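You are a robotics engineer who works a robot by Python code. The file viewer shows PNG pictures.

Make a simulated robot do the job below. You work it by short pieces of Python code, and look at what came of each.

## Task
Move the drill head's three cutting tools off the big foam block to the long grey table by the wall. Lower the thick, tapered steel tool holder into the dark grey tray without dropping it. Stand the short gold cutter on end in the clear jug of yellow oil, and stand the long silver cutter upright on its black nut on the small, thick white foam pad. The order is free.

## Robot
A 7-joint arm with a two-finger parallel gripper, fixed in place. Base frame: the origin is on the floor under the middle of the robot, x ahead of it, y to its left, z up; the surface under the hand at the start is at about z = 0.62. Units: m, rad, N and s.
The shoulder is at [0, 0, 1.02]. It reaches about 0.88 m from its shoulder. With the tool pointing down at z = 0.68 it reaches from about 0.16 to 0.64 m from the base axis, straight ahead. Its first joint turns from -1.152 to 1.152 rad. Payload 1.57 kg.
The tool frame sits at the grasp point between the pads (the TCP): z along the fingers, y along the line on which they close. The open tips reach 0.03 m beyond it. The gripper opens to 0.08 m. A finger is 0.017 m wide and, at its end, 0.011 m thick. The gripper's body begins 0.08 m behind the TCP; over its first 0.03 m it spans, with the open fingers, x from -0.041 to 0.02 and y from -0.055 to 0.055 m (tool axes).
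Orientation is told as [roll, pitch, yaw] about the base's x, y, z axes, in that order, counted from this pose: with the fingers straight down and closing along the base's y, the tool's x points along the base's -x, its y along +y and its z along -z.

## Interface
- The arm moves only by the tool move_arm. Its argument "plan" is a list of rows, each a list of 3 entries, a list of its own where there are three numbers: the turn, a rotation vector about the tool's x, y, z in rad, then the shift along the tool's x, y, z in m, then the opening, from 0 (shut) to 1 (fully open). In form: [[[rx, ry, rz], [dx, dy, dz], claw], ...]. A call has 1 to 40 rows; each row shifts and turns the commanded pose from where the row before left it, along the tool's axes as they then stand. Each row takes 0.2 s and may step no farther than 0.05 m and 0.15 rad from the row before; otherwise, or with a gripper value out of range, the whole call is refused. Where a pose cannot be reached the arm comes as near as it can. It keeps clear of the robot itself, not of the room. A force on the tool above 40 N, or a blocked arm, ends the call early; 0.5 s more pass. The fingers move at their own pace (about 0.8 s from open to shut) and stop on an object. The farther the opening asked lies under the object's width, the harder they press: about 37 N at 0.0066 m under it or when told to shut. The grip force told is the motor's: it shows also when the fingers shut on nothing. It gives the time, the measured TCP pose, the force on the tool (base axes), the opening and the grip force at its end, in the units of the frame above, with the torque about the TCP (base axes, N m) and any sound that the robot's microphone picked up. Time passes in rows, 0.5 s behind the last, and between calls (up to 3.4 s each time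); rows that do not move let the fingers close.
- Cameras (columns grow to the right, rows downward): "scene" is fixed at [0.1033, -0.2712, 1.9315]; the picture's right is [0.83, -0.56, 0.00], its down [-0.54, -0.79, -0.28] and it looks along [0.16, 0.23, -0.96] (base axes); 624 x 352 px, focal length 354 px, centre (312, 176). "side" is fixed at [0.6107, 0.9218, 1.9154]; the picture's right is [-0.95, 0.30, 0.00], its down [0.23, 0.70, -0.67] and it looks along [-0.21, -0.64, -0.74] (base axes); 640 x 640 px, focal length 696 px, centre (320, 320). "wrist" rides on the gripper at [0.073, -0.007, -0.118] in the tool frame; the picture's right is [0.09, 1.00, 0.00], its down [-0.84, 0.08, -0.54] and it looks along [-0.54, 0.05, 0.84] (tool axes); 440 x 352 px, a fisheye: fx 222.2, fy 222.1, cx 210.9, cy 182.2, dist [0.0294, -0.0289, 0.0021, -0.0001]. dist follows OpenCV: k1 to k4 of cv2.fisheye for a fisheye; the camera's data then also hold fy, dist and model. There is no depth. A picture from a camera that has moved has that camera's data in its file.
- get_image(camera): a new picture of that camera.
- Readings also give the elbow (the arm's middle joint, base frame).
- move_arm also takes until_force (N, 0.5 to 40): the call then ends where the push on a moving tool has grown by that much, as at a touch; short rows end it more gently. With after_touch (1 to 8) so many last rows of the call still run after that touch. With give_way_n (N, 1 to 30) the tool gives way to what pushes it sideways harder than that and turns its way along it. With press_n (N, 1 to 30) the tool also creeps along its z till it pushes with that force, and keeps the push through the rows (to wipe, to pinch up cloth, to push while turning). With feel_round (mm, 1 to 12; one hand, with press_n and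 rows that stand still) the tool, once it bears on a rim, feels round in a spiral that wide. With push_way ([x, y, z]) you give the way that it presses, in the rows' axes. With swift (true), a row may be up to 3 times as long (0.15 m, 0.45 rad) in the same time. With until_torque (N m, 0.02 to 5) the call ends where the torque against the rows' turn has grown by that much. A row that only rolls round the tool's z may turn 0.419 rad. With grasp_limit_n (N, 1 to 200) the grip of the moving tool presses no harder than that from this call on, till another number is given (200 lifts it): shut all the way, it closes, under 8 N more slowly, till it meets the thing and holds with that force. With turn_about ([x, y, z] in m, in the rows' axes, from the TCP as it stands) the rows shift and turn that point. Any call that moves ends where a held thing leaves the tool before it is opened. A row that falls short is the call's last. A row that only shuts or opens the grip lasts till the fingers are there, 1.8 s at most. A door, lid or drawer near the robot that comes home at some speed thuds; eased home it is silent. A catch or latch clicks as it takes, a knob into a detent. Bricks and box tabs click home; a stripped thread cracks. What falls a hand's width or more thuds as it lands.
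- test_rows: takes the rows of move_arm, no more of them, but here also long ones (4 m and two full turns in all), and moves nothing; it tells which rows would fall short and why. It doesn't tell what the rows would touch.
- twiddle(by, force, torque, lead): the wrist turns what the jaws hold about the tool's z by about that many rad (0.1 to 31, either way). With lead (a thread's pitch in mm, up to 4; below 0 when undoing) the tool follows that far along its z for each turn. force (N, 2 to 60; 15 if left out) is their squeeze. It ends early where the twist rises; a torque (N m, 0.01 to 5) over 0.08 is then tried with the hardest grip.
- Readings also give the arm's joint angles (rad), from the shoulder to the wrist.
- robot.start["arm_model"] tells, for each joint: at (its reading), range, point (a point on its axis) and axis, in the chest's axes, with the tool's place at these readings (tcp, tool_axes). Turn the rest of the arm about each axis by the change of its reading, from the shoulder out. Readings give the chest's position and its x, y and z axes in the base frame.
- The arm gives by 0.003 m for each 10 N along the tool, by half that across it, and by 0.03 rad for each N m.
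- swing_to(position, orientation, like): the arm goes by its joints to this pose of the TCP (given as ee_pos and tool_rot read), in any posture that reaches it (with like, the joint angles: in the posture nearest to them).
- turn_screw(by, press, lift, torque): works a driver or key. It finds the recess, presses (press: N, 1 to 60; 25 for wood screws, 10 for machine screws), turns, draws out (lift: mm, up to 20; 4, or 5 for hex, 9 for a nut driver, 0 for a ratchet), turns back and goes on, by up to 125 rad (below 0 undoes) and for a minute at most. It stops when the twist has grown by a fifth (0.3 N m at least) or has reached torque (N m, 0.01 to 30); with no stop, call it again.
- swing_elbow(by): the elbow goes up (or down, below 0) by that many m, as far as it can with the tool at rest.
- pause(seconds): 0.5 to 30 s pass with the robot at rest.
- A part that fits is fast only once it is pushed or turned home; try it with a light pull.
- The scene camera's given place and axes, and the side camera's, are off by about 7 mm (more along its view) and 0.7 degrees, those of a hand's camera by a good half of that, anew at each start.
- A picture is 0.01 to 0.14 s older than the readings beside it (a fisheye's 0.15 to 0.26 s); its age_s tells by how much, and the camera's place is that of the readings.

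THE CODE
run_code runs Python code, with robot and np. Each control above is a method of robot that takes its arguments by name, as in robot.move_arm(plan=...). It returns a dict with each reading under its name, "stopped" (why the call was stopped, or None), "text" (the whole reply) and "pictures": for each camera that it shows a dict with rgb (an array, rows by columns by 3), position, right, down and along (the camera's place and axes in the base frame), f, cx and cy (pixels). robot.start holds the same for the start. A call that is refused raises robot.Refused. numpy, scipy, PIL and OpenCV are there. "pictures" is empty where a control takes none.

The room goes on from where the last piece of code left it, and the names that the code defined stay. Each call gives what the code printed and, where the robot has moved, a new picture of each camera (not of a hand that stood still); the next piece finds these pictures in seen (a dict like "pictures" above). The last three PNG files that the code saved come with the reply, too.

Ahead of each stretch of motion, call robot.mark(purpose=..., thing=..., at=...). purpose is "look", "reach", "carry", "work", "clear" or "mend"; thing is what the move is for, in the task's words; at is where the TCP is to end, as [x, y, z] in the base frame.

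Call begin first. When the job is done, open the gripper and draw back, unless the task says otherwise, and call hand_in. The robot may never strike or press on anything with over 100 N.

Request:
begin()

```text
The code runs in /workdir/runs/start0.
t: 0.0
ee_pos: [0.3886, -0.1073, 1.1213]
tool_rot: [0.001, 0.001, 0.001]
wrist_force: [0.4, 0.7, 0.2]
ft_torque: [0.03, -0.01, 0.03]
grip_width: 0.0799
gripper_force: 0.0
joint angles: [0.267, 0.159, 0.147, 1.454, 0.0, 1.381, -0.267]
elbow: [0.1077, -0.0288, 1.3705]
chest position: [0.0007, -0.0015, 1.0195]
chest axes: [[1.0, 0.0002, 0.0], [-0.0002, 1.0, 0.0], [0.0, 0.0, 1.0]]
at 0 s; pictures: scene, wrist, side
```

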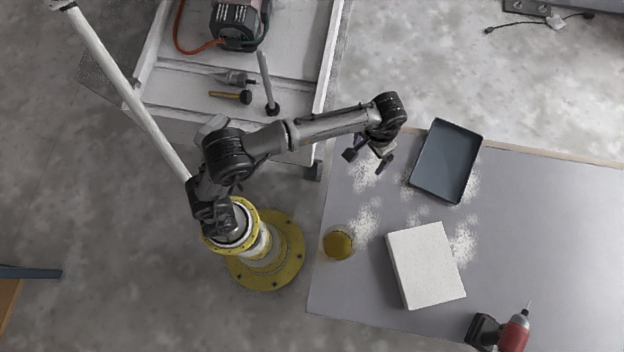

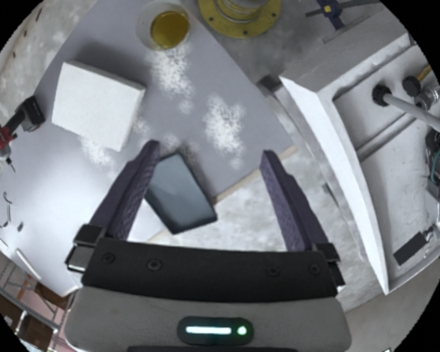

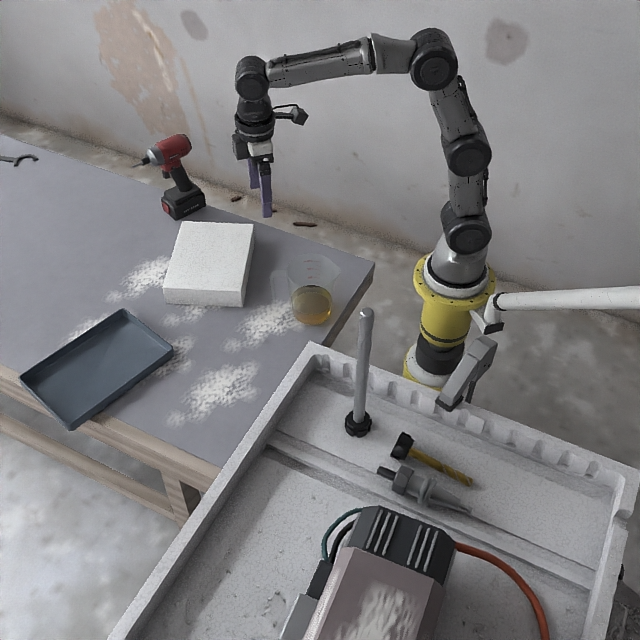

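```python
import numpy as np, cv2
from PIL import Image
S=robot.start
print({k:v for k,v in S.items() if k not in('pictures','text')})
for k,p in S['pictures'].items():
    print(k,{a:b for a,b in p.items() if a!='rgb'},p['rgb'].shape)
def crop(p,box,s,name,grid=10):
    x0,y0,x1,y1=box
    im=Image.fromarray(p['rgb']).crop(box).resize(((x1-x0)*s,(y1-y0)*s),Image.BICUBIC)
    a=np.array(im)
    if grid:
        for x in range((x0//grid+1)*grid,x1,grid):
            X=int((x-x0+.5)*s); cv2.line(a,(X,0),(X,8),(255,0,0),1)
            if x%(2*grid)==0: cv2.putText(a,str(x),(X-12,20),0,0.4,(255,0,0),1)
        for y in range((y0//grid+1)*grid,y1,grid):
            Y=int((y-y0+.5)*s); cv2.line(a,(0,Y),(8,Y),(255,0,0),1)
            if y%(2*grid)==0: cv2.putText(a,str(y),(10,Y+4),0,0.4,(255,0,0),1)
    Image.fromarray(a).save(name)
P=S['pictures']
crop(P['scene'],(170,20,330,140),7,'a.png')
crop(P['side'],(320,290,500,540),5,'b.png')
crop(P['wrist'],(0,0,440,352),3,'c.png')
```

```text
{'stopped': None, 't': 0.0, 'ee_pos': [0.3886, -0.1073, 1.1213], 'tool_rot': [0.001, 0.001, 0.001], 'wrist_force': [0.4, 0.7, 0.2], 'ft_torque': [0.03, -0.01, 0.03], 'grip_width': 0.0799, 'gripper_force': 0.0, 'joint angles': [0.267, 0.159, 0.147, 1.454, 0.0, 1.381, -0.267], 'elbow': [0.1077, -0.0288, 1.3705], 'chest position': [0.0007, -0.0015, 1.0195], 'chest axes': [[1.0, 0.0002, 0.0], [-0.0002, 1.0, 0.0], [0.0, 0.0, 1.0]], 'arm_model': {'at': [0.26721, 0.15865, 0.14748, 1.45438, -0.00017, 1.38108, -0.26756], 'range': [[-1.11701, 1.11701], [-1.46608, 2.05949], [-0.45379, 1.65806], [0.03491, 2.56563], [-2.86234, 2.86234], [-2.00713, 2.00713], [-3.00197, 3.00197]], 'point': [[0.0, 0.0, -0.118], [0.0, 0.0, 0.0], [0.0282, -0.0077, 0.1825], [0.1082, -0.0296, 0.3501], [0.2015, -0.0552, 0.3607], [0.3885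, -0.1064, 0.3235], [0.3885, -0.1064, 0.2575]], 'axis': [[0.0, 0.0, -1.0], [0.2641, 0.9645, 0.0], [0.2641, 0.9645, 0.0], [0.2641, 0.9645, 0.0], [0.9472, -0.2594, -0.1885], [0.2641, 0.9645, -0.0001], [0.0, -0.0001, -1.0]], 'slides': [False, False, False, False, False, False, False], 'tcp': [0.3885, -0.1064, 0.1025], 'tool_axes': [[-1.0, -0.0002, 0.0], [-0.0002, 1.0, -0.0001], [0.0, -0.0001, -1.0]]}}
scene {'position': array([ 0.1033, -0.2712,  1.9315]), 'right': array([ 0.8263, -0.5632,  0.    ]), 'down': array([-0.5413, -0.7941, -0.2764]), 'along': array([ 0.1557,  0.2284, -0.9611]), 'f': 353.9, 'cx': 312.0, 'cy': 176.0, 'age_s': 0.03} (352, 624, 3)
wrist {'position': array([ 0.3167, -0.1134,  1.2407]), 'right': array([-0.0938,  0.9956, -0.001 ]), 'down': array([0.837 , 0.0794, 0.5415]), 'along': array([ 0.5392,  0.05  , -0.8407]), 'f': 222.2, 'cx': 210.9, 'cy': 182.2, 'fy': 222.1, 'dist': array([ 0.0294, -0.0289,  0.0021, -0.0001]), 'model': 'fisheye', 'age_s': 0.241} (352, 440, 3)
side {'position': array([0.6107, 0.9218, 1.9154]), 'right': array([-0.9524,  0.3048,  0.    ]), 'down': array([ 0.2253,  0.7041, -0.6734]), 'along': array([-0.2052, -0.6413, -0.7393]), 'f': 695.5, 'cx': 320.0, 'cy': 320.0, 'age_s': 0.031} (640, 640, 3)
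at 0 s; pictures: a.png, b.png, c.png
```

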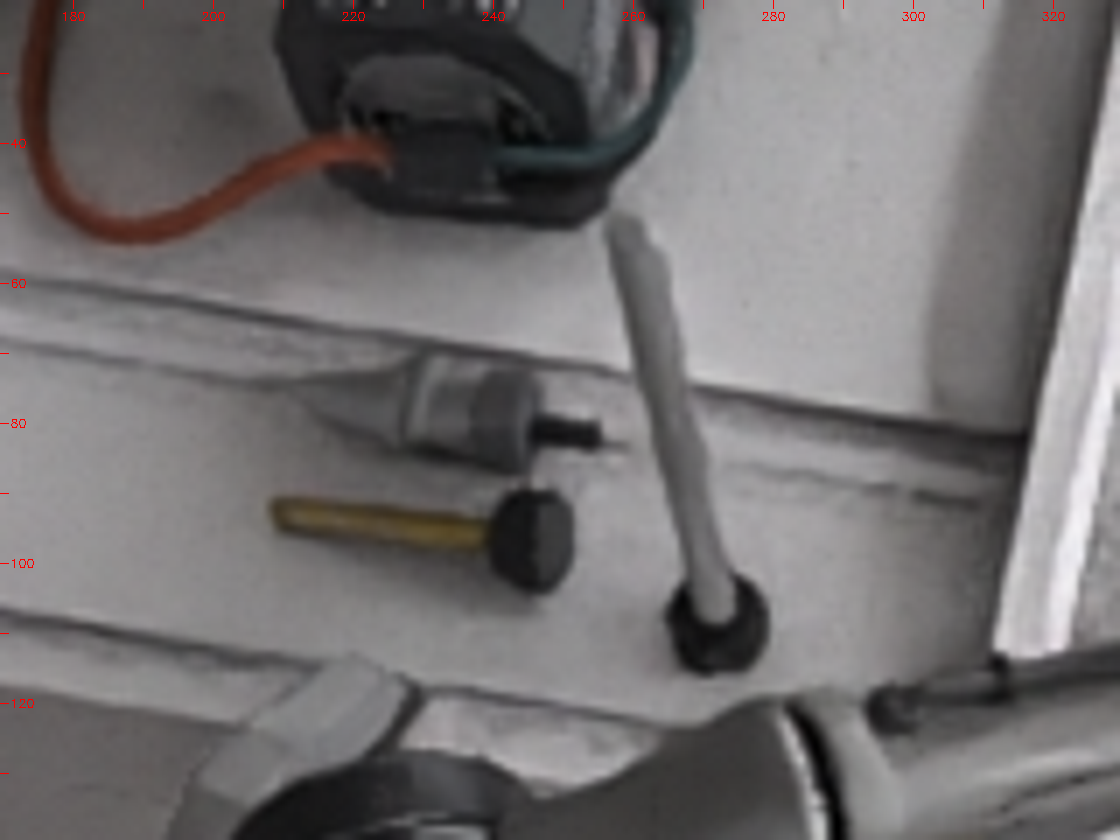

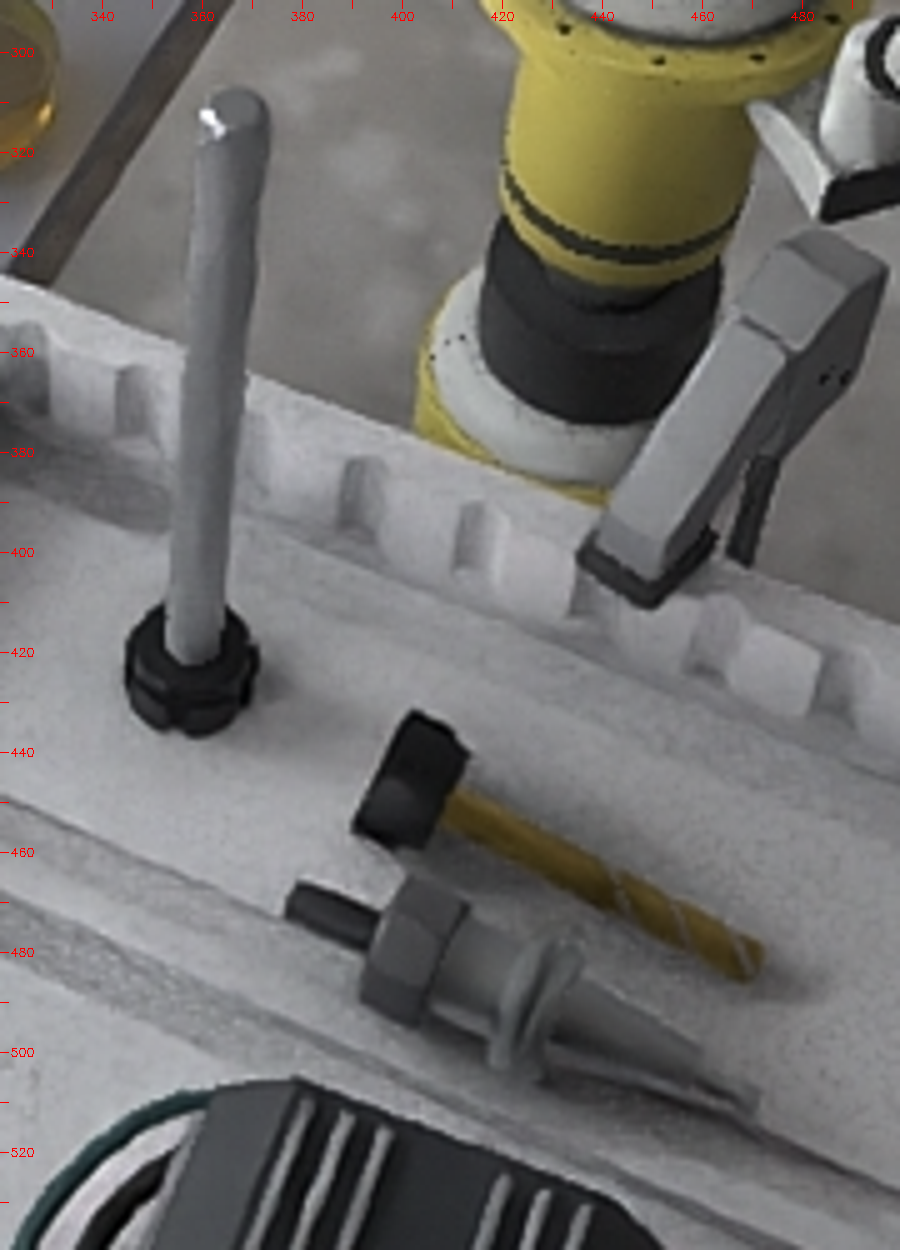

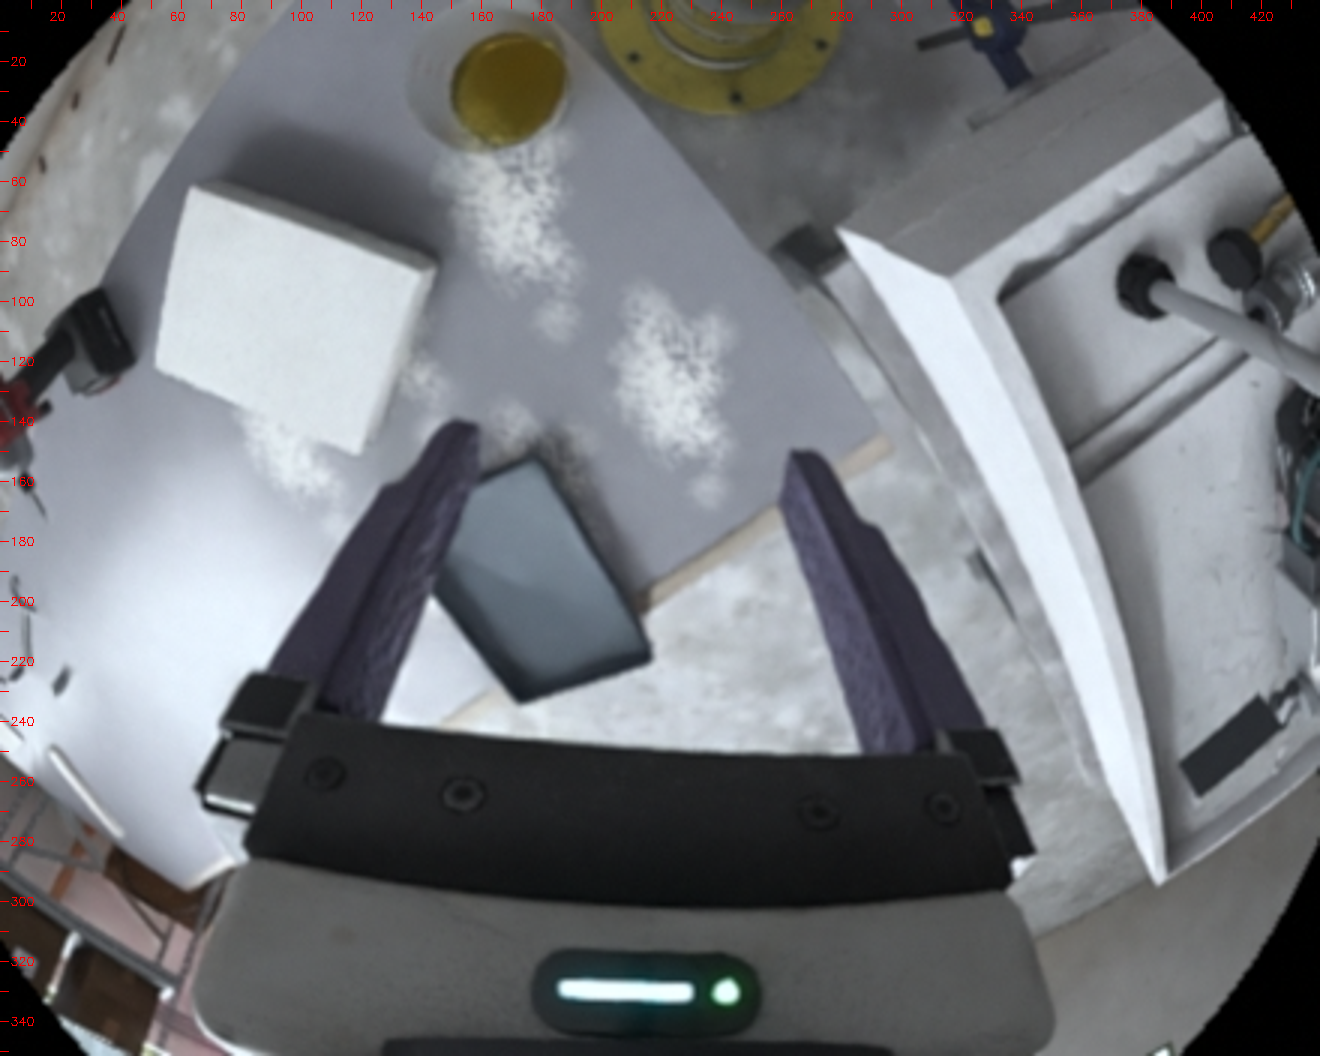

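```python
def avgimg(cam,n=6):
    ims=[robot.get_image(camera=cam) for _ in range(n)]
    p=dict(ims[-1]['pictures'][cam])
    p['rgb']=np.mean([i['pictures'][cam]['rgb'] for i in ims],0).round().astype(np.uint8)
    return p
P0={c:avgimg(c) for c in ['scene','side','wrist']}
crop(P0['scene'],(300,100,500,330),5,'a.png')
crop(P0['side'],(150,200,380,350),6,'b.png')
crop(P0['side'],(0,280,200,450),6,'c.png')
def ray(p,u,v):
    if p.get('model')=='fisheye':
        x=(u-p['cx'])/p['f'];y=(v-p['cy'])/p['fy'];td=np.hypot(x,y);th=td;k=p['dist']
        for _ in range(20):
            th=td/(1+k[0]*th**2+k[1]*th**4+k[2]*th**6+k[3]*th**8)
        d=np.array([np.sin(th)*x/td,np.sin(th)*y/td,np.cos(th)])
    else:
        d=np.array([(u-p['cx'])/p['f'],(v-p['cy'])/p['f'],1])
    d=d[0]*p['right']+d[1]*p['down']+d[2]*p['along']
    return np.array(p['position']),d/np.linalg.norm(d)
def proj(p,X):
    d=np.array(X)-p['position'];x,y,z=d@p['right'],d@p['down'],d@p['along']
    if p.get('model')=='fisheye':
        r=np.hypot(x,y);th=np.arctan2(r,z);k=p['dist'];td=th*(1+k[0]*th**2+k[1]*th**4+k[2]*th**6+k[3]*th**8)
        return np.stack([p['cx']+p['f']*td*x/r,p['cy']+p['fy']*td*y/r],-1)
    return np.stack([p['cx']+p['f']*x/z,p['cy']+p['f']*y/z],-1)
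def tri(*obs):
    A=np.zeros((3,3));b=np.zeros(3)
    for p,u,v in obs:
        o,d=ray(p,u,v);M=np.eye(3)-np.outer(d,d);A+=M;b+=M@o
    X=np.linalg.solve(A,b)
    return X.round(4),[ (proj(p,X)-[u,v]).round(1) for p,u,v in obs]
def onz(p,u,v,z):
    o,d=ray(p,u,v);return (o+d*(z-o[2])/d[2]).round(4)
sc,sd,w0=P0['scene'],P0['side'],P0['wrist']
print('silver top',tri((sc,258.5,51.5),(sd,366,312)))
print('silver nut top',tri((sc,271.5,106.5),(sd,358,419),(w0,385,97)))
print('gold tip',tri((sc,208.5,92.7),(sd,471,482.5)))
print('gold nut',tri((sc,245.5,96.8),(sd,402,445.5),(w0,411,85.5)))
print('holder stub',tri((sc,255,81.7),(sd,378,469.5)))
print('holder tip',tri((sc,211,75.5),(sd,460,503)))
print('block corner',tri((sc,312,166),(sd,309,341),(w0,278,75)))
```

```text
silver top (array([0.3151, 0.2637, 1.1456]), [array([ 4.4, -0.7]), array([7.5, 0.4])])
silver nut top (array([0.3152, 0.2579, 0.8505]), [array([ 4. , -0.5]), array([5.2, 1. ]), array([ 1.1, -1.4])])
gold tip (array([0.1656, 0.4313, 0.8364]), [array([ 3.9, -0.3]), array([ 7.6, -0.2])])
gold nut (array([0.2613, 0.3361, 0.8522]), [array([ 4.2, -0.2]), array([5. , 1.3]), array([ 1.3, -1.5])])
holder stub (array([0.3164, 0.3683, 0.8543]), [array([ 3.4, -0.5]), array([6.7, 0.3])])
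holder tip (array([0.2062, 0.4701, 0.8566]), [array([ 4.4, -0.4]), array([ 9. , -0.1])])
block corner (array([0.3292, 0.0182, 0.8067]), [array([ 7.1, -2.3]), array([7.5, 1.4]), array([ 1. , -4.6])])
at 0 s; pictures: a.png, b.png, c.png
```

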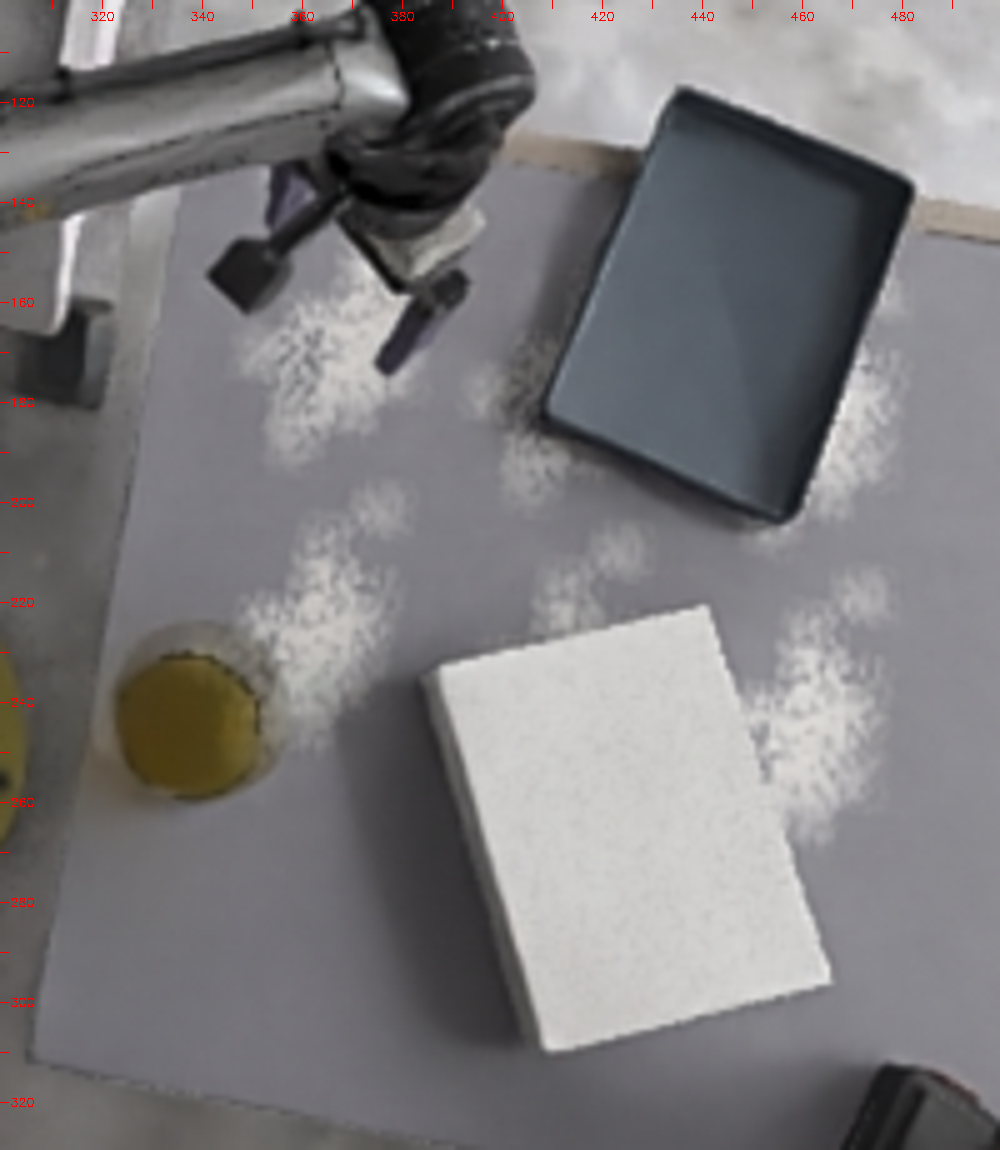

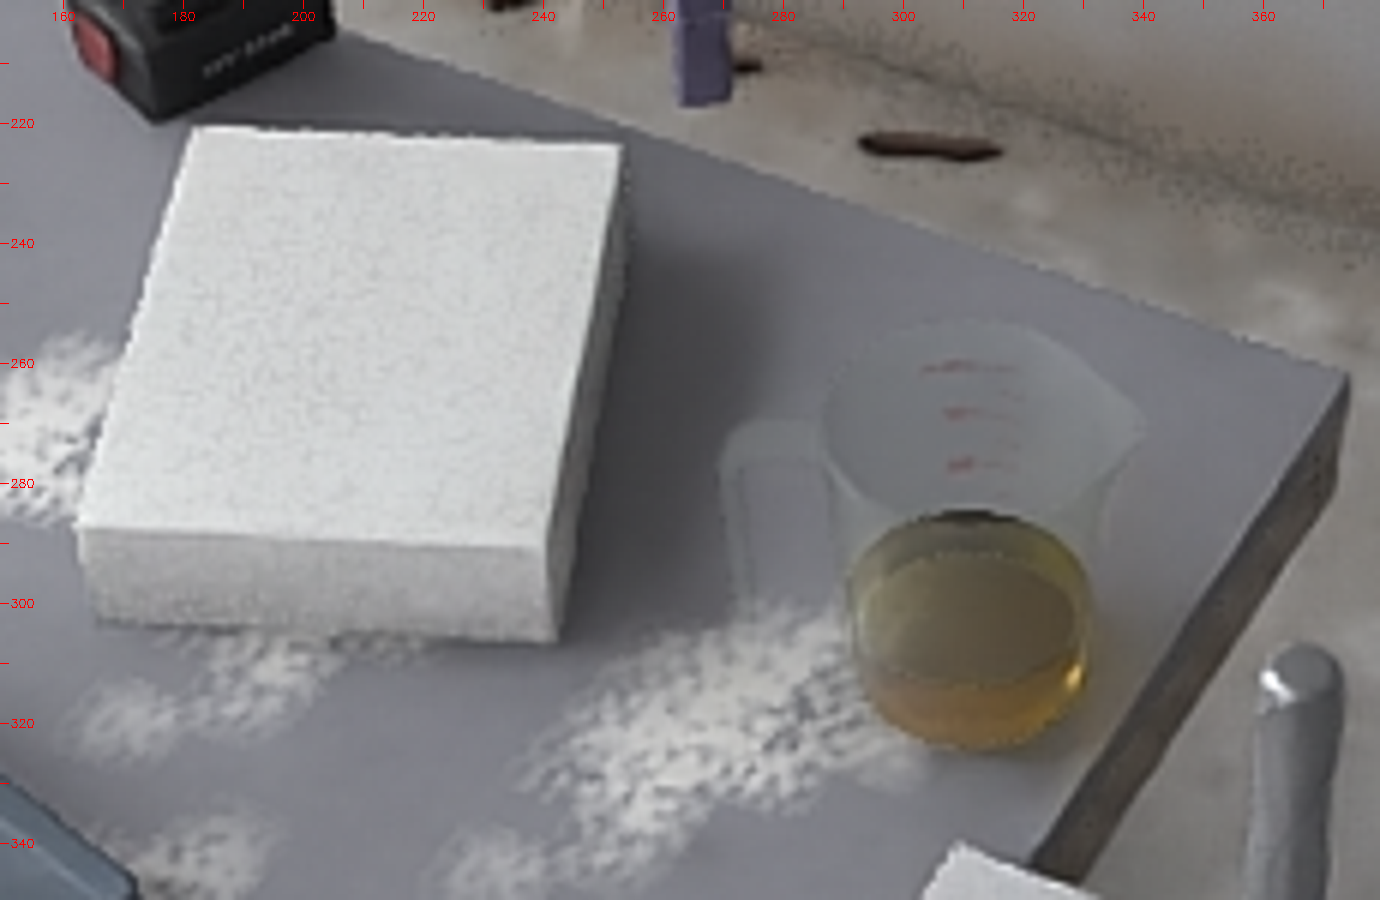

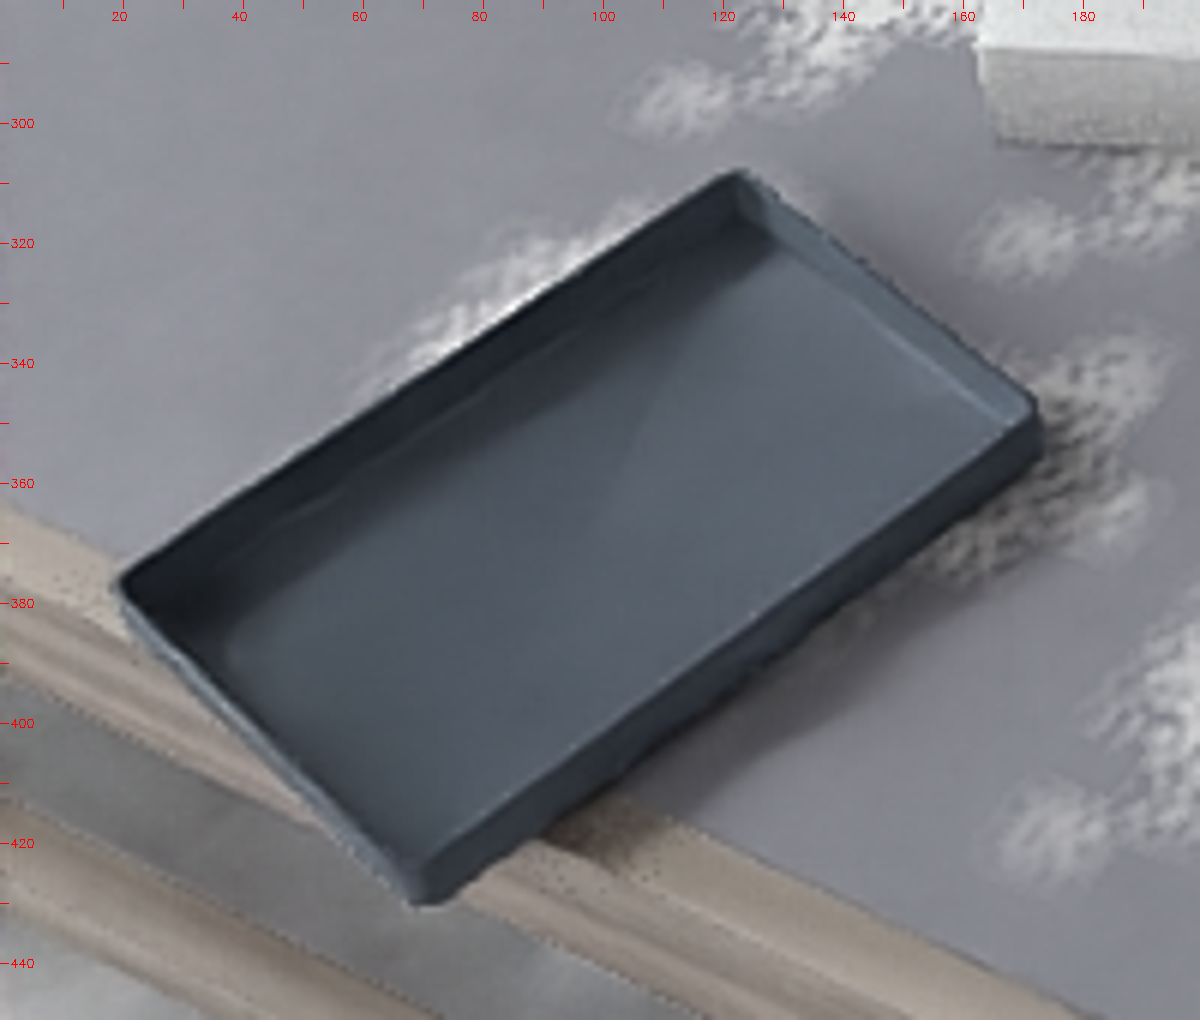

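```python
crop(sd,(220,90,320,230),8,'a.png')
crop(w0,(30,0,230,170),6,'b.png')
crop(w0,(260,20,440,180),6,'c.png')
```

```text
at 0 s; pictures: a.png, b.png, c.png
```

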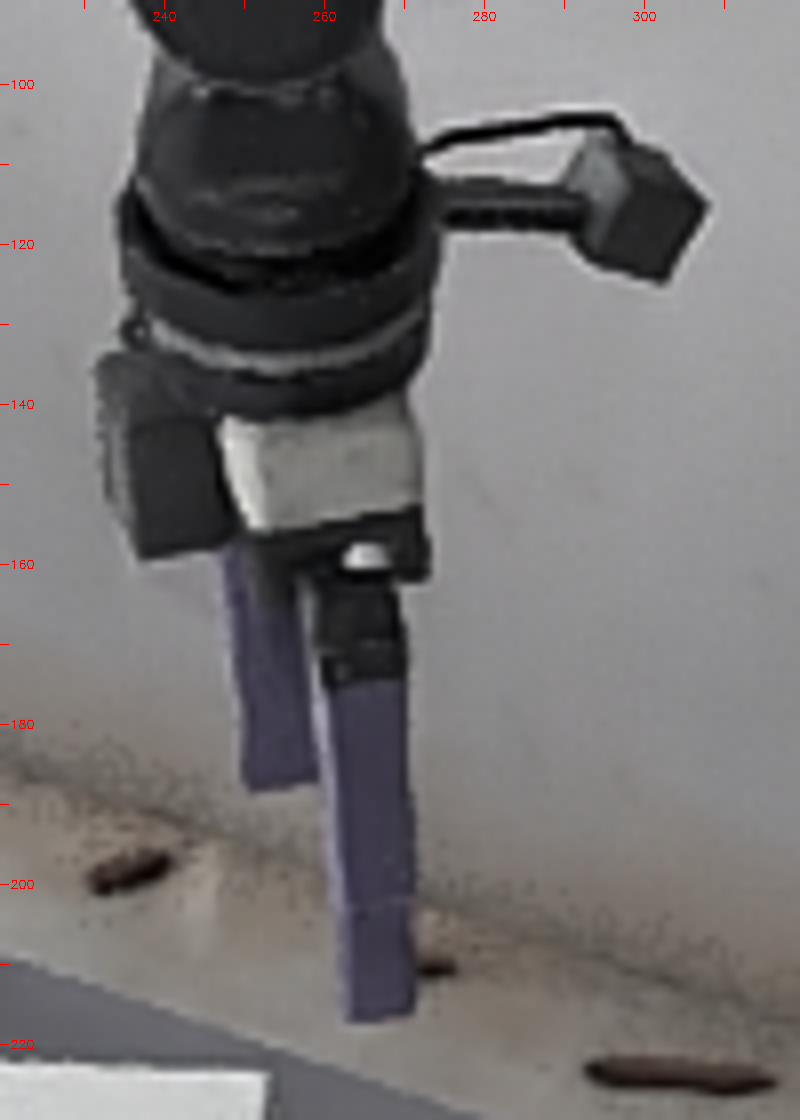

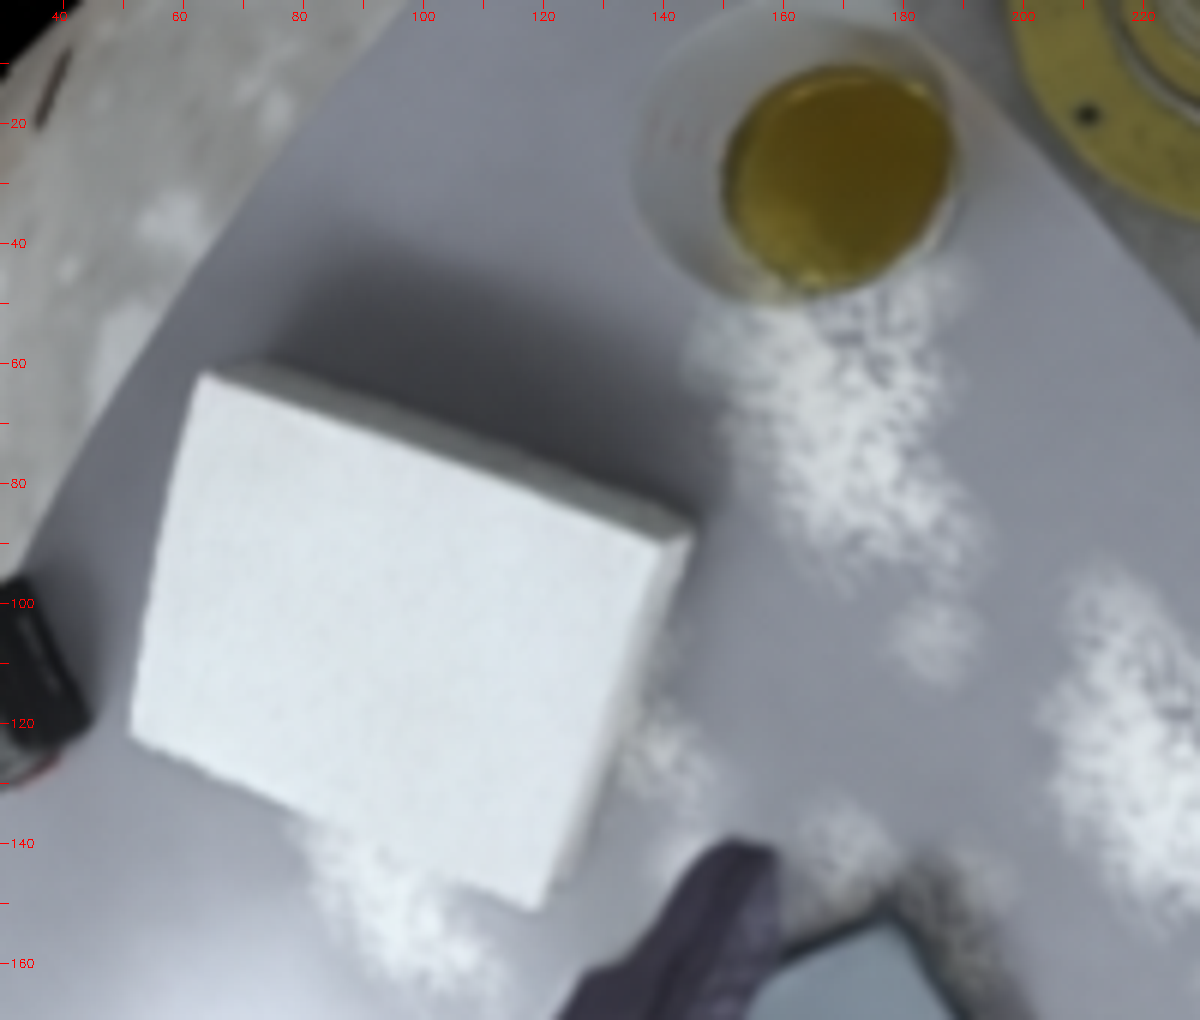

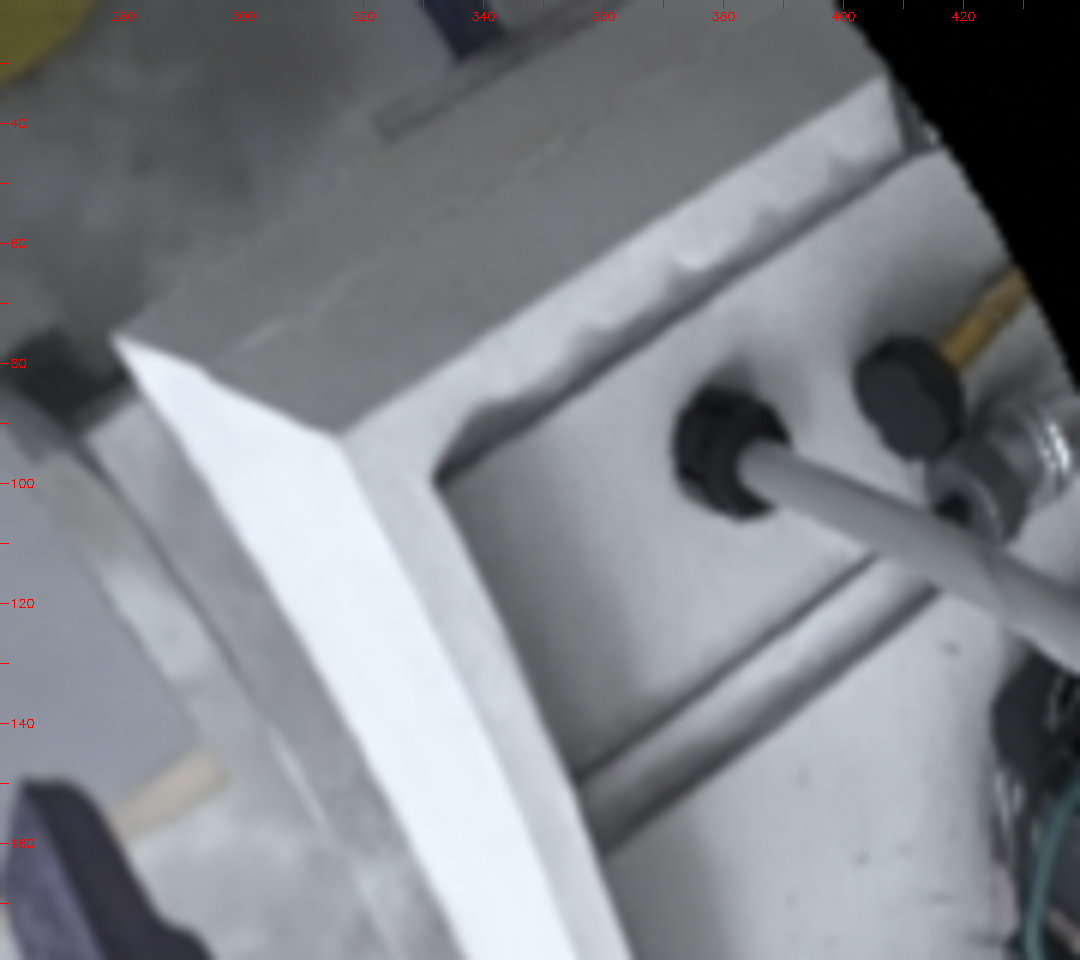

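```python
from scipy.spatial.transform import Rotation as Rot, Slerp
from scipy.optimize import least_squares
R0=np.diag([-1.,1,-1])
def rpy2R(r): return Rot.from_euler('xyz',r).as_matrix()@R0
def R2rpy(R): return Rot.from_matrix(R@R0.T).as_euler('xyz')
w0['tp']=np.array(S['ee_pos']);w0['tR']=rpy2R(S['tool_rot']);w0['cam']='wrist';sc['cam']='scene';sd['cam']='side'
def corr(p,c):
    q=dict(p);i={'scene':0,'side':6,'wrist':12}[p['cam']];t=c[i:i+3];r=c[i+3:i+6]
    if p['cam']=='wrist': t=p['tR']@t;r=p['tR']@r
    M=Rot.from_rotvec(r).as_matrix()
    q['position']=p['position']+t
    for k in('right','down','along'):q[k]=M@p[k]
    return q
pts={
'padA':[(sc,387.2,232.5),(sd,240.3,290.6),(w0,139,90.5)],
'padB':[(sc,441.2,220.3),(sd,162.2,287),(w0,119.3,151.5)],
'padC':[(sc,466,296.2),(sd,181.3,220.4),(w0,51,122.2)],
'padD':[(sc,408.3,310.2),(sd,253.2,223.4),(w0,63,61.5)],
'padAb':[(sc,383.7,235.5),(sd,242.5,306.3),(w0,145.3,87.3)],
'T1':[(sc,408,182.5),(sd,173,347),(w0,178.5,150.5)],
'T2':[(sc,435,116.3),(sd,69,426),(w0,217.3,219.5)],
'T3':[(sc,483.2,136.7),(sd,17.5,377),(w0,173.3,234.5)],
'T4':[(sc,458.5,205),(sd,122.5,306.8)],
'tabc':[(sc,305.5,311.5),(sd,374.5,261.5)],
'stop':[(sc,258.7,52),(sd,366,312)],
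'snut':[(sc,271.5,106.3),(sd,358,418.5),(w0,386.5,97.3)],
'gtip':[(sc,208.5,92.7),(sd,471,482.5)],
'gnut':[(sc,245.5,96.8),(sd,402,445.5),(w0,411,85.7)],
'hstub':[(sc,255,81.7),(sd,378,469.5)],
'blk':[(sd,309.5,340),(w0,316,92.3)],
'blkb':[(sc,311.5,166.5),(w0,278,75.5)],
}
def TP(p,v): return p['tp']+p['tR']@np.array(v)
known=[(sd,TP(w0,[0,.051,.03]),267.3,216.6,1),(sd,TP(w0,[0,-.04,.03]),255,187.5,1),
(w0,TP(w0,[.0085,-.04,.03]),158.5,140.3,1.5),(w0,TP(w0,[.0085,.04,.03]),263,149.3,1.5),(sc,TP(w0,[0,-.0455,.03]),377,171.5,1.5)]
for p,X,u,v,s in known: print(proj(p,X),u,v)
def bundle(pts,known,extra=None):
    names=list(pts)
    x0=np.concatenate([np.zeros(18)]+[tri(*[o[:3] for o in pts[n]])[0] for n in names])
    sig=np.array(([.006]*3+[.01]*3)*2+[.003]*3+[.006]*3)
    def f(x):
        c=x[:18];r=list(c/sig);cache={}
        def C(p):
            if id(p) not in cache: cache[id(p)]=corr(p,c)
            return cache[id(p)]
        X={n:x[18+3*i:21+3*i] for i,n in enumerate(names)}
        for n in names:
            for o in pts[n]: r+=list((proj(C(o[0]),X[n])-o[1:3])/(o[3] if len(o)>3 else 0.6))
        for p,Y,u,v,s in known: r+=list((proj(C(p),Y)-[u,v])/s)
        r+=[(X['pad'+k][2]-X['padA'][2])/.001 for k in 'BCD']+[(X[k][2]-X['T1'][2])/.002 for k in['T2','T3','T4']]
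        r+=[(X['padAb'][2]-X['tabc'][2])/.002,(X['padAb'][2]-.62)/.005]
        if extra: r+=extra(X)
        return np.array(r)
    s=least_squares(f,x0,loss='soft_l1',f_scale=2,x_scale=0.01)
    return s.x[:18],{n:s.x[18+3*i:21+3*i] for i,n in enumerate(names)},s
cc,X,s=bundle(pts,known)
np.set_printoptions(precision=4,suppress=True)
print(cc.reshape(3,6),s.cost)
for n in X: print(n,X[n],[ (proj(corr(p,cc),X[n])-[u,v]).round(1) for p,u,v in pts[n]])
for p,Y,u,v,s_ in known: print(proj(corr(p,cc),Y)-[u,v])
```

```text
[273.06872021 220.28897341] 267.3 216.6
[260.67737219 191.43149743] 255 187.5
[156.96390851 140.55623866] 158.5 140.3
[264.58760154 149.83067977] 263 149.3
[380.06234349 169.46067774] 377 171.5
[[ 0.0118  0.0009 -0.0113  0.0015 -0.0006 -0.003 ]
 [-0.0013  0.0022  0.0008  0.0065  0.0029 -0.0045]
 [ 0.0026  0.0006 -0.0063  0.0061 -0.0011  0.0001]] 20.683779870471746
padA [ 0.4174 -0.2939  0.6741] [array([-0.1,  0.8]), array([-0.3, -0.1]), array([0.6, 0. ])]
padB [ 0.6009 -0.3654  0.6742] [array([-0.6,  0.2]), array([-0.3,  0. ]), array([-0.1,  0.1])]
padC [ 0.5073 -0.6072  0.6739] [array([ 0.1, -0.4]), array([ 0.1, -0.1]), array([-0.4, -0.1])]
padD [ 0.3215 -0.5335  0.6741] [array([ 0.4, -0.2]), array([0.3, 0.2]), array([-0.2, -0.1])]
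padAb [ 0.4165 -0.2942  0.6166] [array([ 0.1, -0.1]), array([-0.4, -0.2]), array([ 0.2, -0.5])]
T1 [ 0.6062 -0.1895  0.6413] [array([0.1, 0. ]), array([1.1, 0.3]), array([-0.5,  1.8])]
T2 [ 0.8622 -0.0393  0.6414] [array([-0.1,  0.6]), array([-0.4, -0.2]), array([ 0.7, -0.2])]
T3 [ 0.9627 -0.2092  0.642 ] [array([-0.1, -0.3]), array([0.1, 0.4]), array([-1., -0.])]
T4 [ 0.7059 -0.3608  0.6409] [array([ 0.1, -0.2]), array([ 0.1, -0.1])]
tabc [ 0.0338 -0.3475  0.6163] [array([-0.2, -0.1]), array([-0.1, -0.1])]
stop [0.3176 0.2651 1.1393] [array([ 0.2, -0. ]), array([0.1, 0. ])]
snut [0.3161 0.2632 0.8492] [array([-0.1, -0.4]), array([-0., -0.]), array([-0.2, -0.1])]
gtip [0.1694 0.4368 0.8306] [array([ 0.3, -0. ]), array([ 0.2, -0. ])]
gnut [0.262  0.3408 0.8486] [array([-0. ,  0.2]), array([-0.5,  0.2]), array([ 0.6, -0.4])]
hstub [0.3192 0.3725 0.8483] [array([-0.1,  0. ]), array([-0., -0.])]
blk [0.3495 0.0741 0.8712] [array([ 0.1, -0. ]), array([-0. ,  0.1])]
blkb [0.3478 0.0732 0.6186] [array([-0. , -0.1]), array([-0., -0.])]
[ 0.1676 -0.3989]
[ 0.0932 -0.1863]
[ 0.7981 -0.025 ]
[-0.2822  0.1461]
[ 0.0811 -0.158 ]
at 0 s; pictures: none, as the robot has not moved
```

```python
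SC,SD,W0=[corr(p,cc) for p in(sc,sd,w0)]
print('grey end',tri((SC,224,118),(SD,449,404)))
print('grey top',tri((SC,200,137),(SD,483,345)))
print('pole',tri((SC,190,182),(SD,497,301)))
print('jug rim',tri((SC,339,242),(SD,311,269.5),(W0,162,25)))
print('oil',tri((SC,337,244.7),(SD,311,299.5),(W0,169,29.5)))
def overlay(p,box,s,name,curves,gain=None):
    x0,y0,x1,y1=box
    a=np.array(Image.fromarray(p['rgb']).crop(box).resize(((x1-x0)*s,(y1-y0)*s),Image.BICUBIC))
    if gain: a=np.clip((a.astype(float)-gain[0])*255/(gain[1]-gain[0]),0,255).astype(np.uint8)
    for c in curves:
        uv=(proj(p,np.atleast_2d(c))-[x0,y0]+.5)*s
        for u in uv: cv2.circle(a,(int(u[0]),int(u[1])),1,(255,0,0),-1)
    if name: Image.fromarray(a).save(name)
    return a
def circ(c,r,ax=(0,0,1),n=40):
    ax=np.array(ax,float);ax/=np.linalg.norm(ax);e1=np.cross(ax,[.3,.5,.81]);e1/=np.linalg.norm(e1);e2=np.cross(ax,e1)
    t=np.linspace(0,2*np.pi,n,endpoint=False)[:,None]
    return np.array(c)+r*(np.cos(t)*e1+np.sin(t)*e2)
jr=tri((SC,339,242),(SD,311,269.5),(W0,162,25))[0]
cv=[circ(jr,.059),circ([jr[0],jr[1],.617],.05)]
a=overlay(SD,(260,240,350,335),8,None,cv,(70,170));b=overlay(SC,(310,215,370,272),12,None,cv,(70,170));c=overlay(W0,(125,0,197,60),10,None,cv,(70,170))
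Image.fromarray(a).save('a.png');Image.fromarray(np.vstack([b,c])).save('b.png')
crop(SC,(40,0,340,300),4,'c.png')
```

```text
grey end (array([0.1589, 0.3009, 0.8772]), [array([-1. ,  0.1]), array([-1.8,  0.1])])
grey top (array([0.071 , 0.2459, 0.9498]), [array([ 0.8, -0.1]), array([ 1.1, -0. ])])
pole (array([-0.0179,  0.1451,  0.9372]), [array([ 2.4, -0.3]), array([ 3.4, -0.4])])
jug rim (array([ 0.253 , -0.2249,  0.7595]), [array([ 0.3, -0.7]), array([-0. ,  0.7]), array([-1.1, -1.1])])
oil (array([ 0.2533, -0.2266,  0.6559]), [array([ 0.4, -0.1]), array([-0.2,  0.2]), array([ 0.3, -0.7])])
at 0 s; pictures: a.png, b.png, c.png
```

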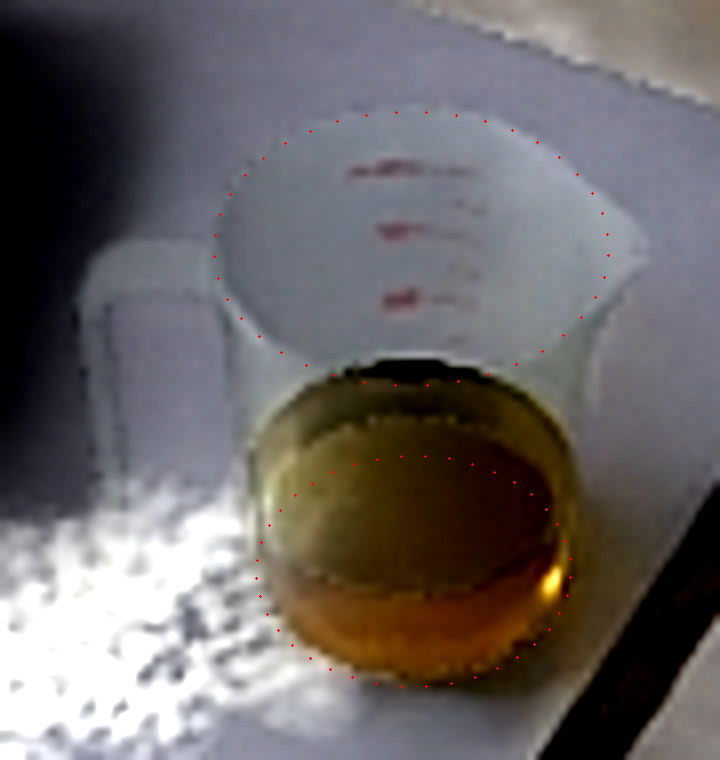

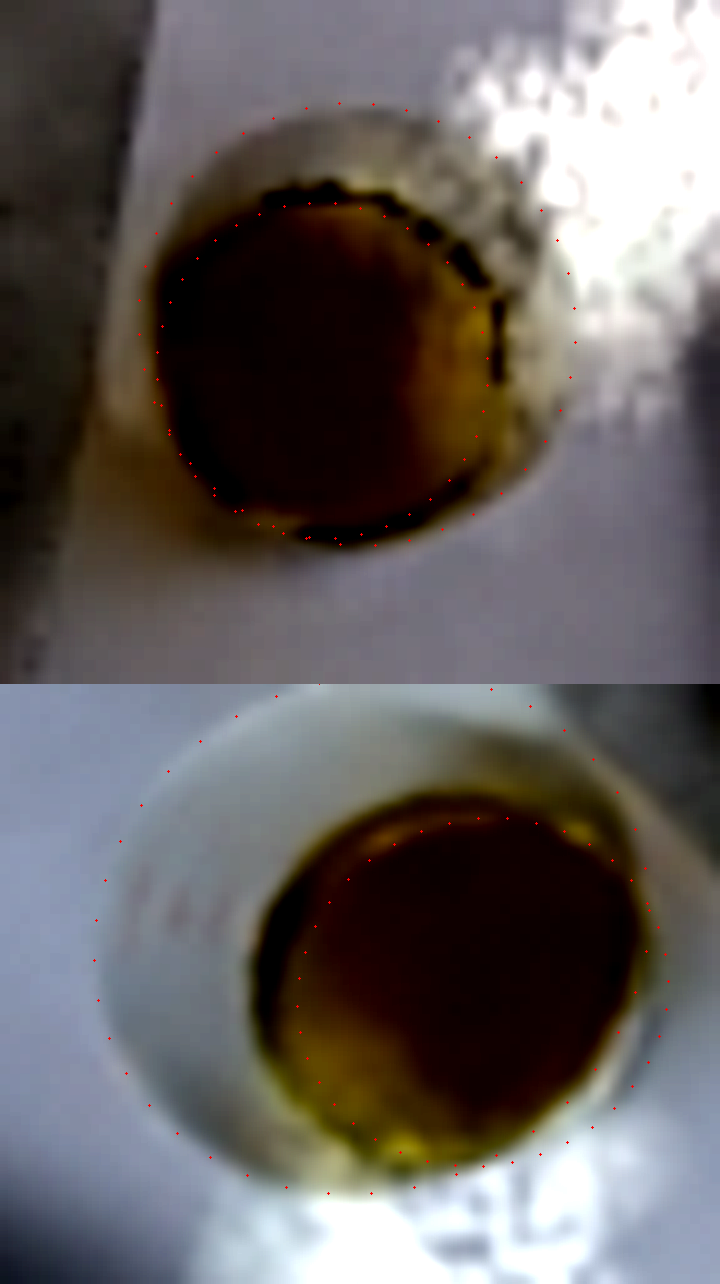

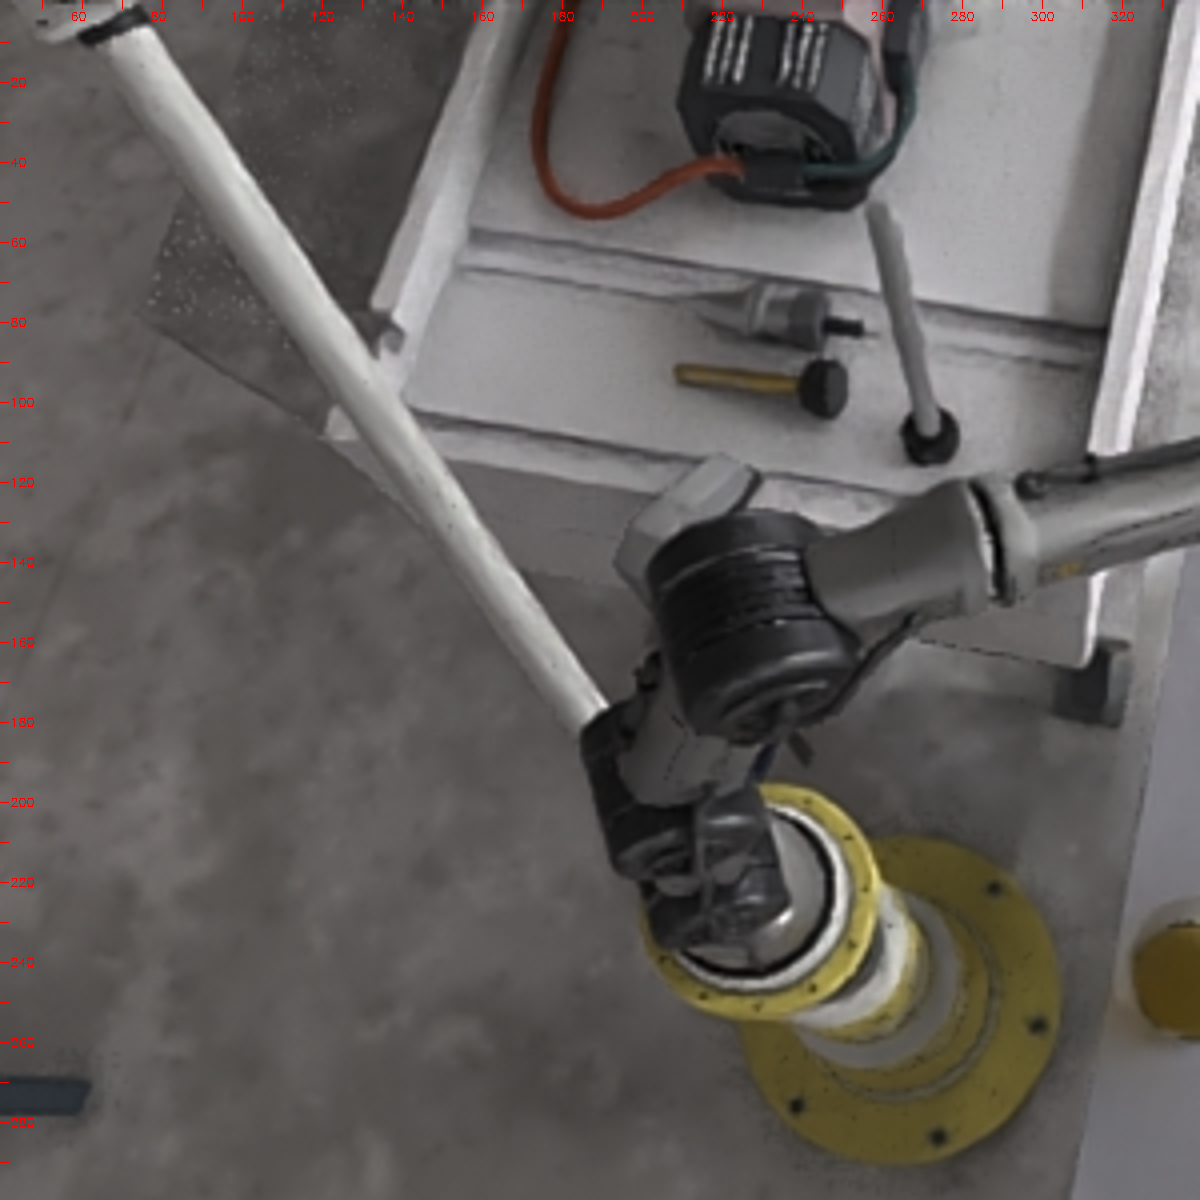

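```python
sd['rgb']=avgimg('side',16)['rgb'];sc['rgb']=avgimg('scene',16)['rgb']
SC,SD,W0=[corr(p,cc) for p in(sc,sd,w0)]
def enh(p,lo,hi):
    q=dict(p);q['rgb']=np.clip((p['rgb'].astype(float)-lo)*255/(hi-lo),0,255).astype(np.uint8);return q
crop(enh(SD,10,180),(368,422,488,522),11,'a.png',5)
crop(enh(SC,10,180),(200,60,290,122),14,'b.png',5)
AM=S['arm_model'];CH=np.array(S['chest position'])
q0=np.array(AM['at']);QR=np.array(AM['range']);AP=np.array(AM['point']);AX=np.array(AM['axis']);AX/=np.linalg.norm(AX,axis=1)[:,None]
def fk(q,full=False):
    R=np.eye(3);t=np.zeros(3);J=[];A=[]
    for i in range(7):
        J.append(R@AP[i]+t+CH);A.append(R@AX[i])
        M=Rot.from_rotvec(AX[i]*(q[i]-q0[i])).as_matrix()
        t=t+R@(AP[i]-M@AP[i]);R=R@M
    p=R@np.array(AM['tcp'])+t+CH;T=R@np.array(AM['tool_axes']).T
    return (p,T,np.array(J),np.array(A)) if full else (p,T)
def ik(p,R,qi,it=60):
    q=np.array(qi,float)
    for _ in range(it):
        P_,T,J,A=fk(q,True)
        e=np.r_[p-P_,.3*Rot.from_matrix(R@T.T).as_rotvec()]
        if np.linalg.norm(e)<1e-4:break
        Jm=np.vstack([np.cross(A,P_-J).T,.3*A.T]);w=np.ones(7)
        for k in range(3):
            Jw=Jm*w;dq=w*(Jw.T@np.linalg.solve(Jw@Jw.T+1e-4*np.eye(6),e))
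            bad=((q<=QR[:,0]+1e-6)&(dq<0))|((q>=QR[:,1]-1e-6)&(dq>0))
            if not bad.any():break
            w[bad]=0
        q=np.clip(q+dq*min(1,.3/max(abs(dq).max(),1e-9)),QR[:,0],QR[:,1])
    return q,np.linalg.norm(e)
print(fk(q0))
for n,(u,v) in dict(tab_left=(335,140),tab_far=(420,133),tab_far2=(600,164)).items(): print(n,onz(SC,u,v,.617))
for u,v in[(122,108),(323,140),(340,0),(312,112),(140,100)]: print('rim',onz(SC,u,v,.871))
print('motor',tri((SC,226,42),(SD,452,545)),onz(SC,235,51,.84),onz(SD,380,505,.97),onz(SD,452,532,.97),onz(SC,250,10,.97),onz(SC,216,4,.97))
print(robot.test_rows(plan=[[[0,0,0],[0.071,0.372,-0.06],1]])['text'])
```

```text
(array([ 0.3892, -0.1079,  1.122 ]), array([[-1.    , -0.0002,  0.    ],
       [-0.0002,  1.    , -0.0001],
       [ 0.    , -0.0001, -1.    ]]))
tab_left [0.4867 0.1114 0.617 ]
tab_far [ 0.7824 -0.0553  0.617 ]
tab_far2 [ 1.2745 -0.55    0.617 ]
rim [-0.0946  0.5223  0.871 ]
rim [0.3828 0.0586 0.871 ]
rim [0.7434 0.4676 0.871 ]
rim [0.4093 0.1591 0.871 ]
rim [-0.0329  0.5151  0.871 ]
motor (array([0.2911, 0.5438, 0.8908]), [array([-6.7,  0.4]), array([-14.8,  -0.6])]) [0.3275 0.5215 0.84  ] [0.3709 0.4916 0.97  ] [0.2877 0.5627 0.97  ] [0.4212 0.5308 0.97  ] [0.3424 0.6134 0.97  ]
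every row is in reach
at 0 s; pictures: scene, wrist, side, a.png, b.png
```

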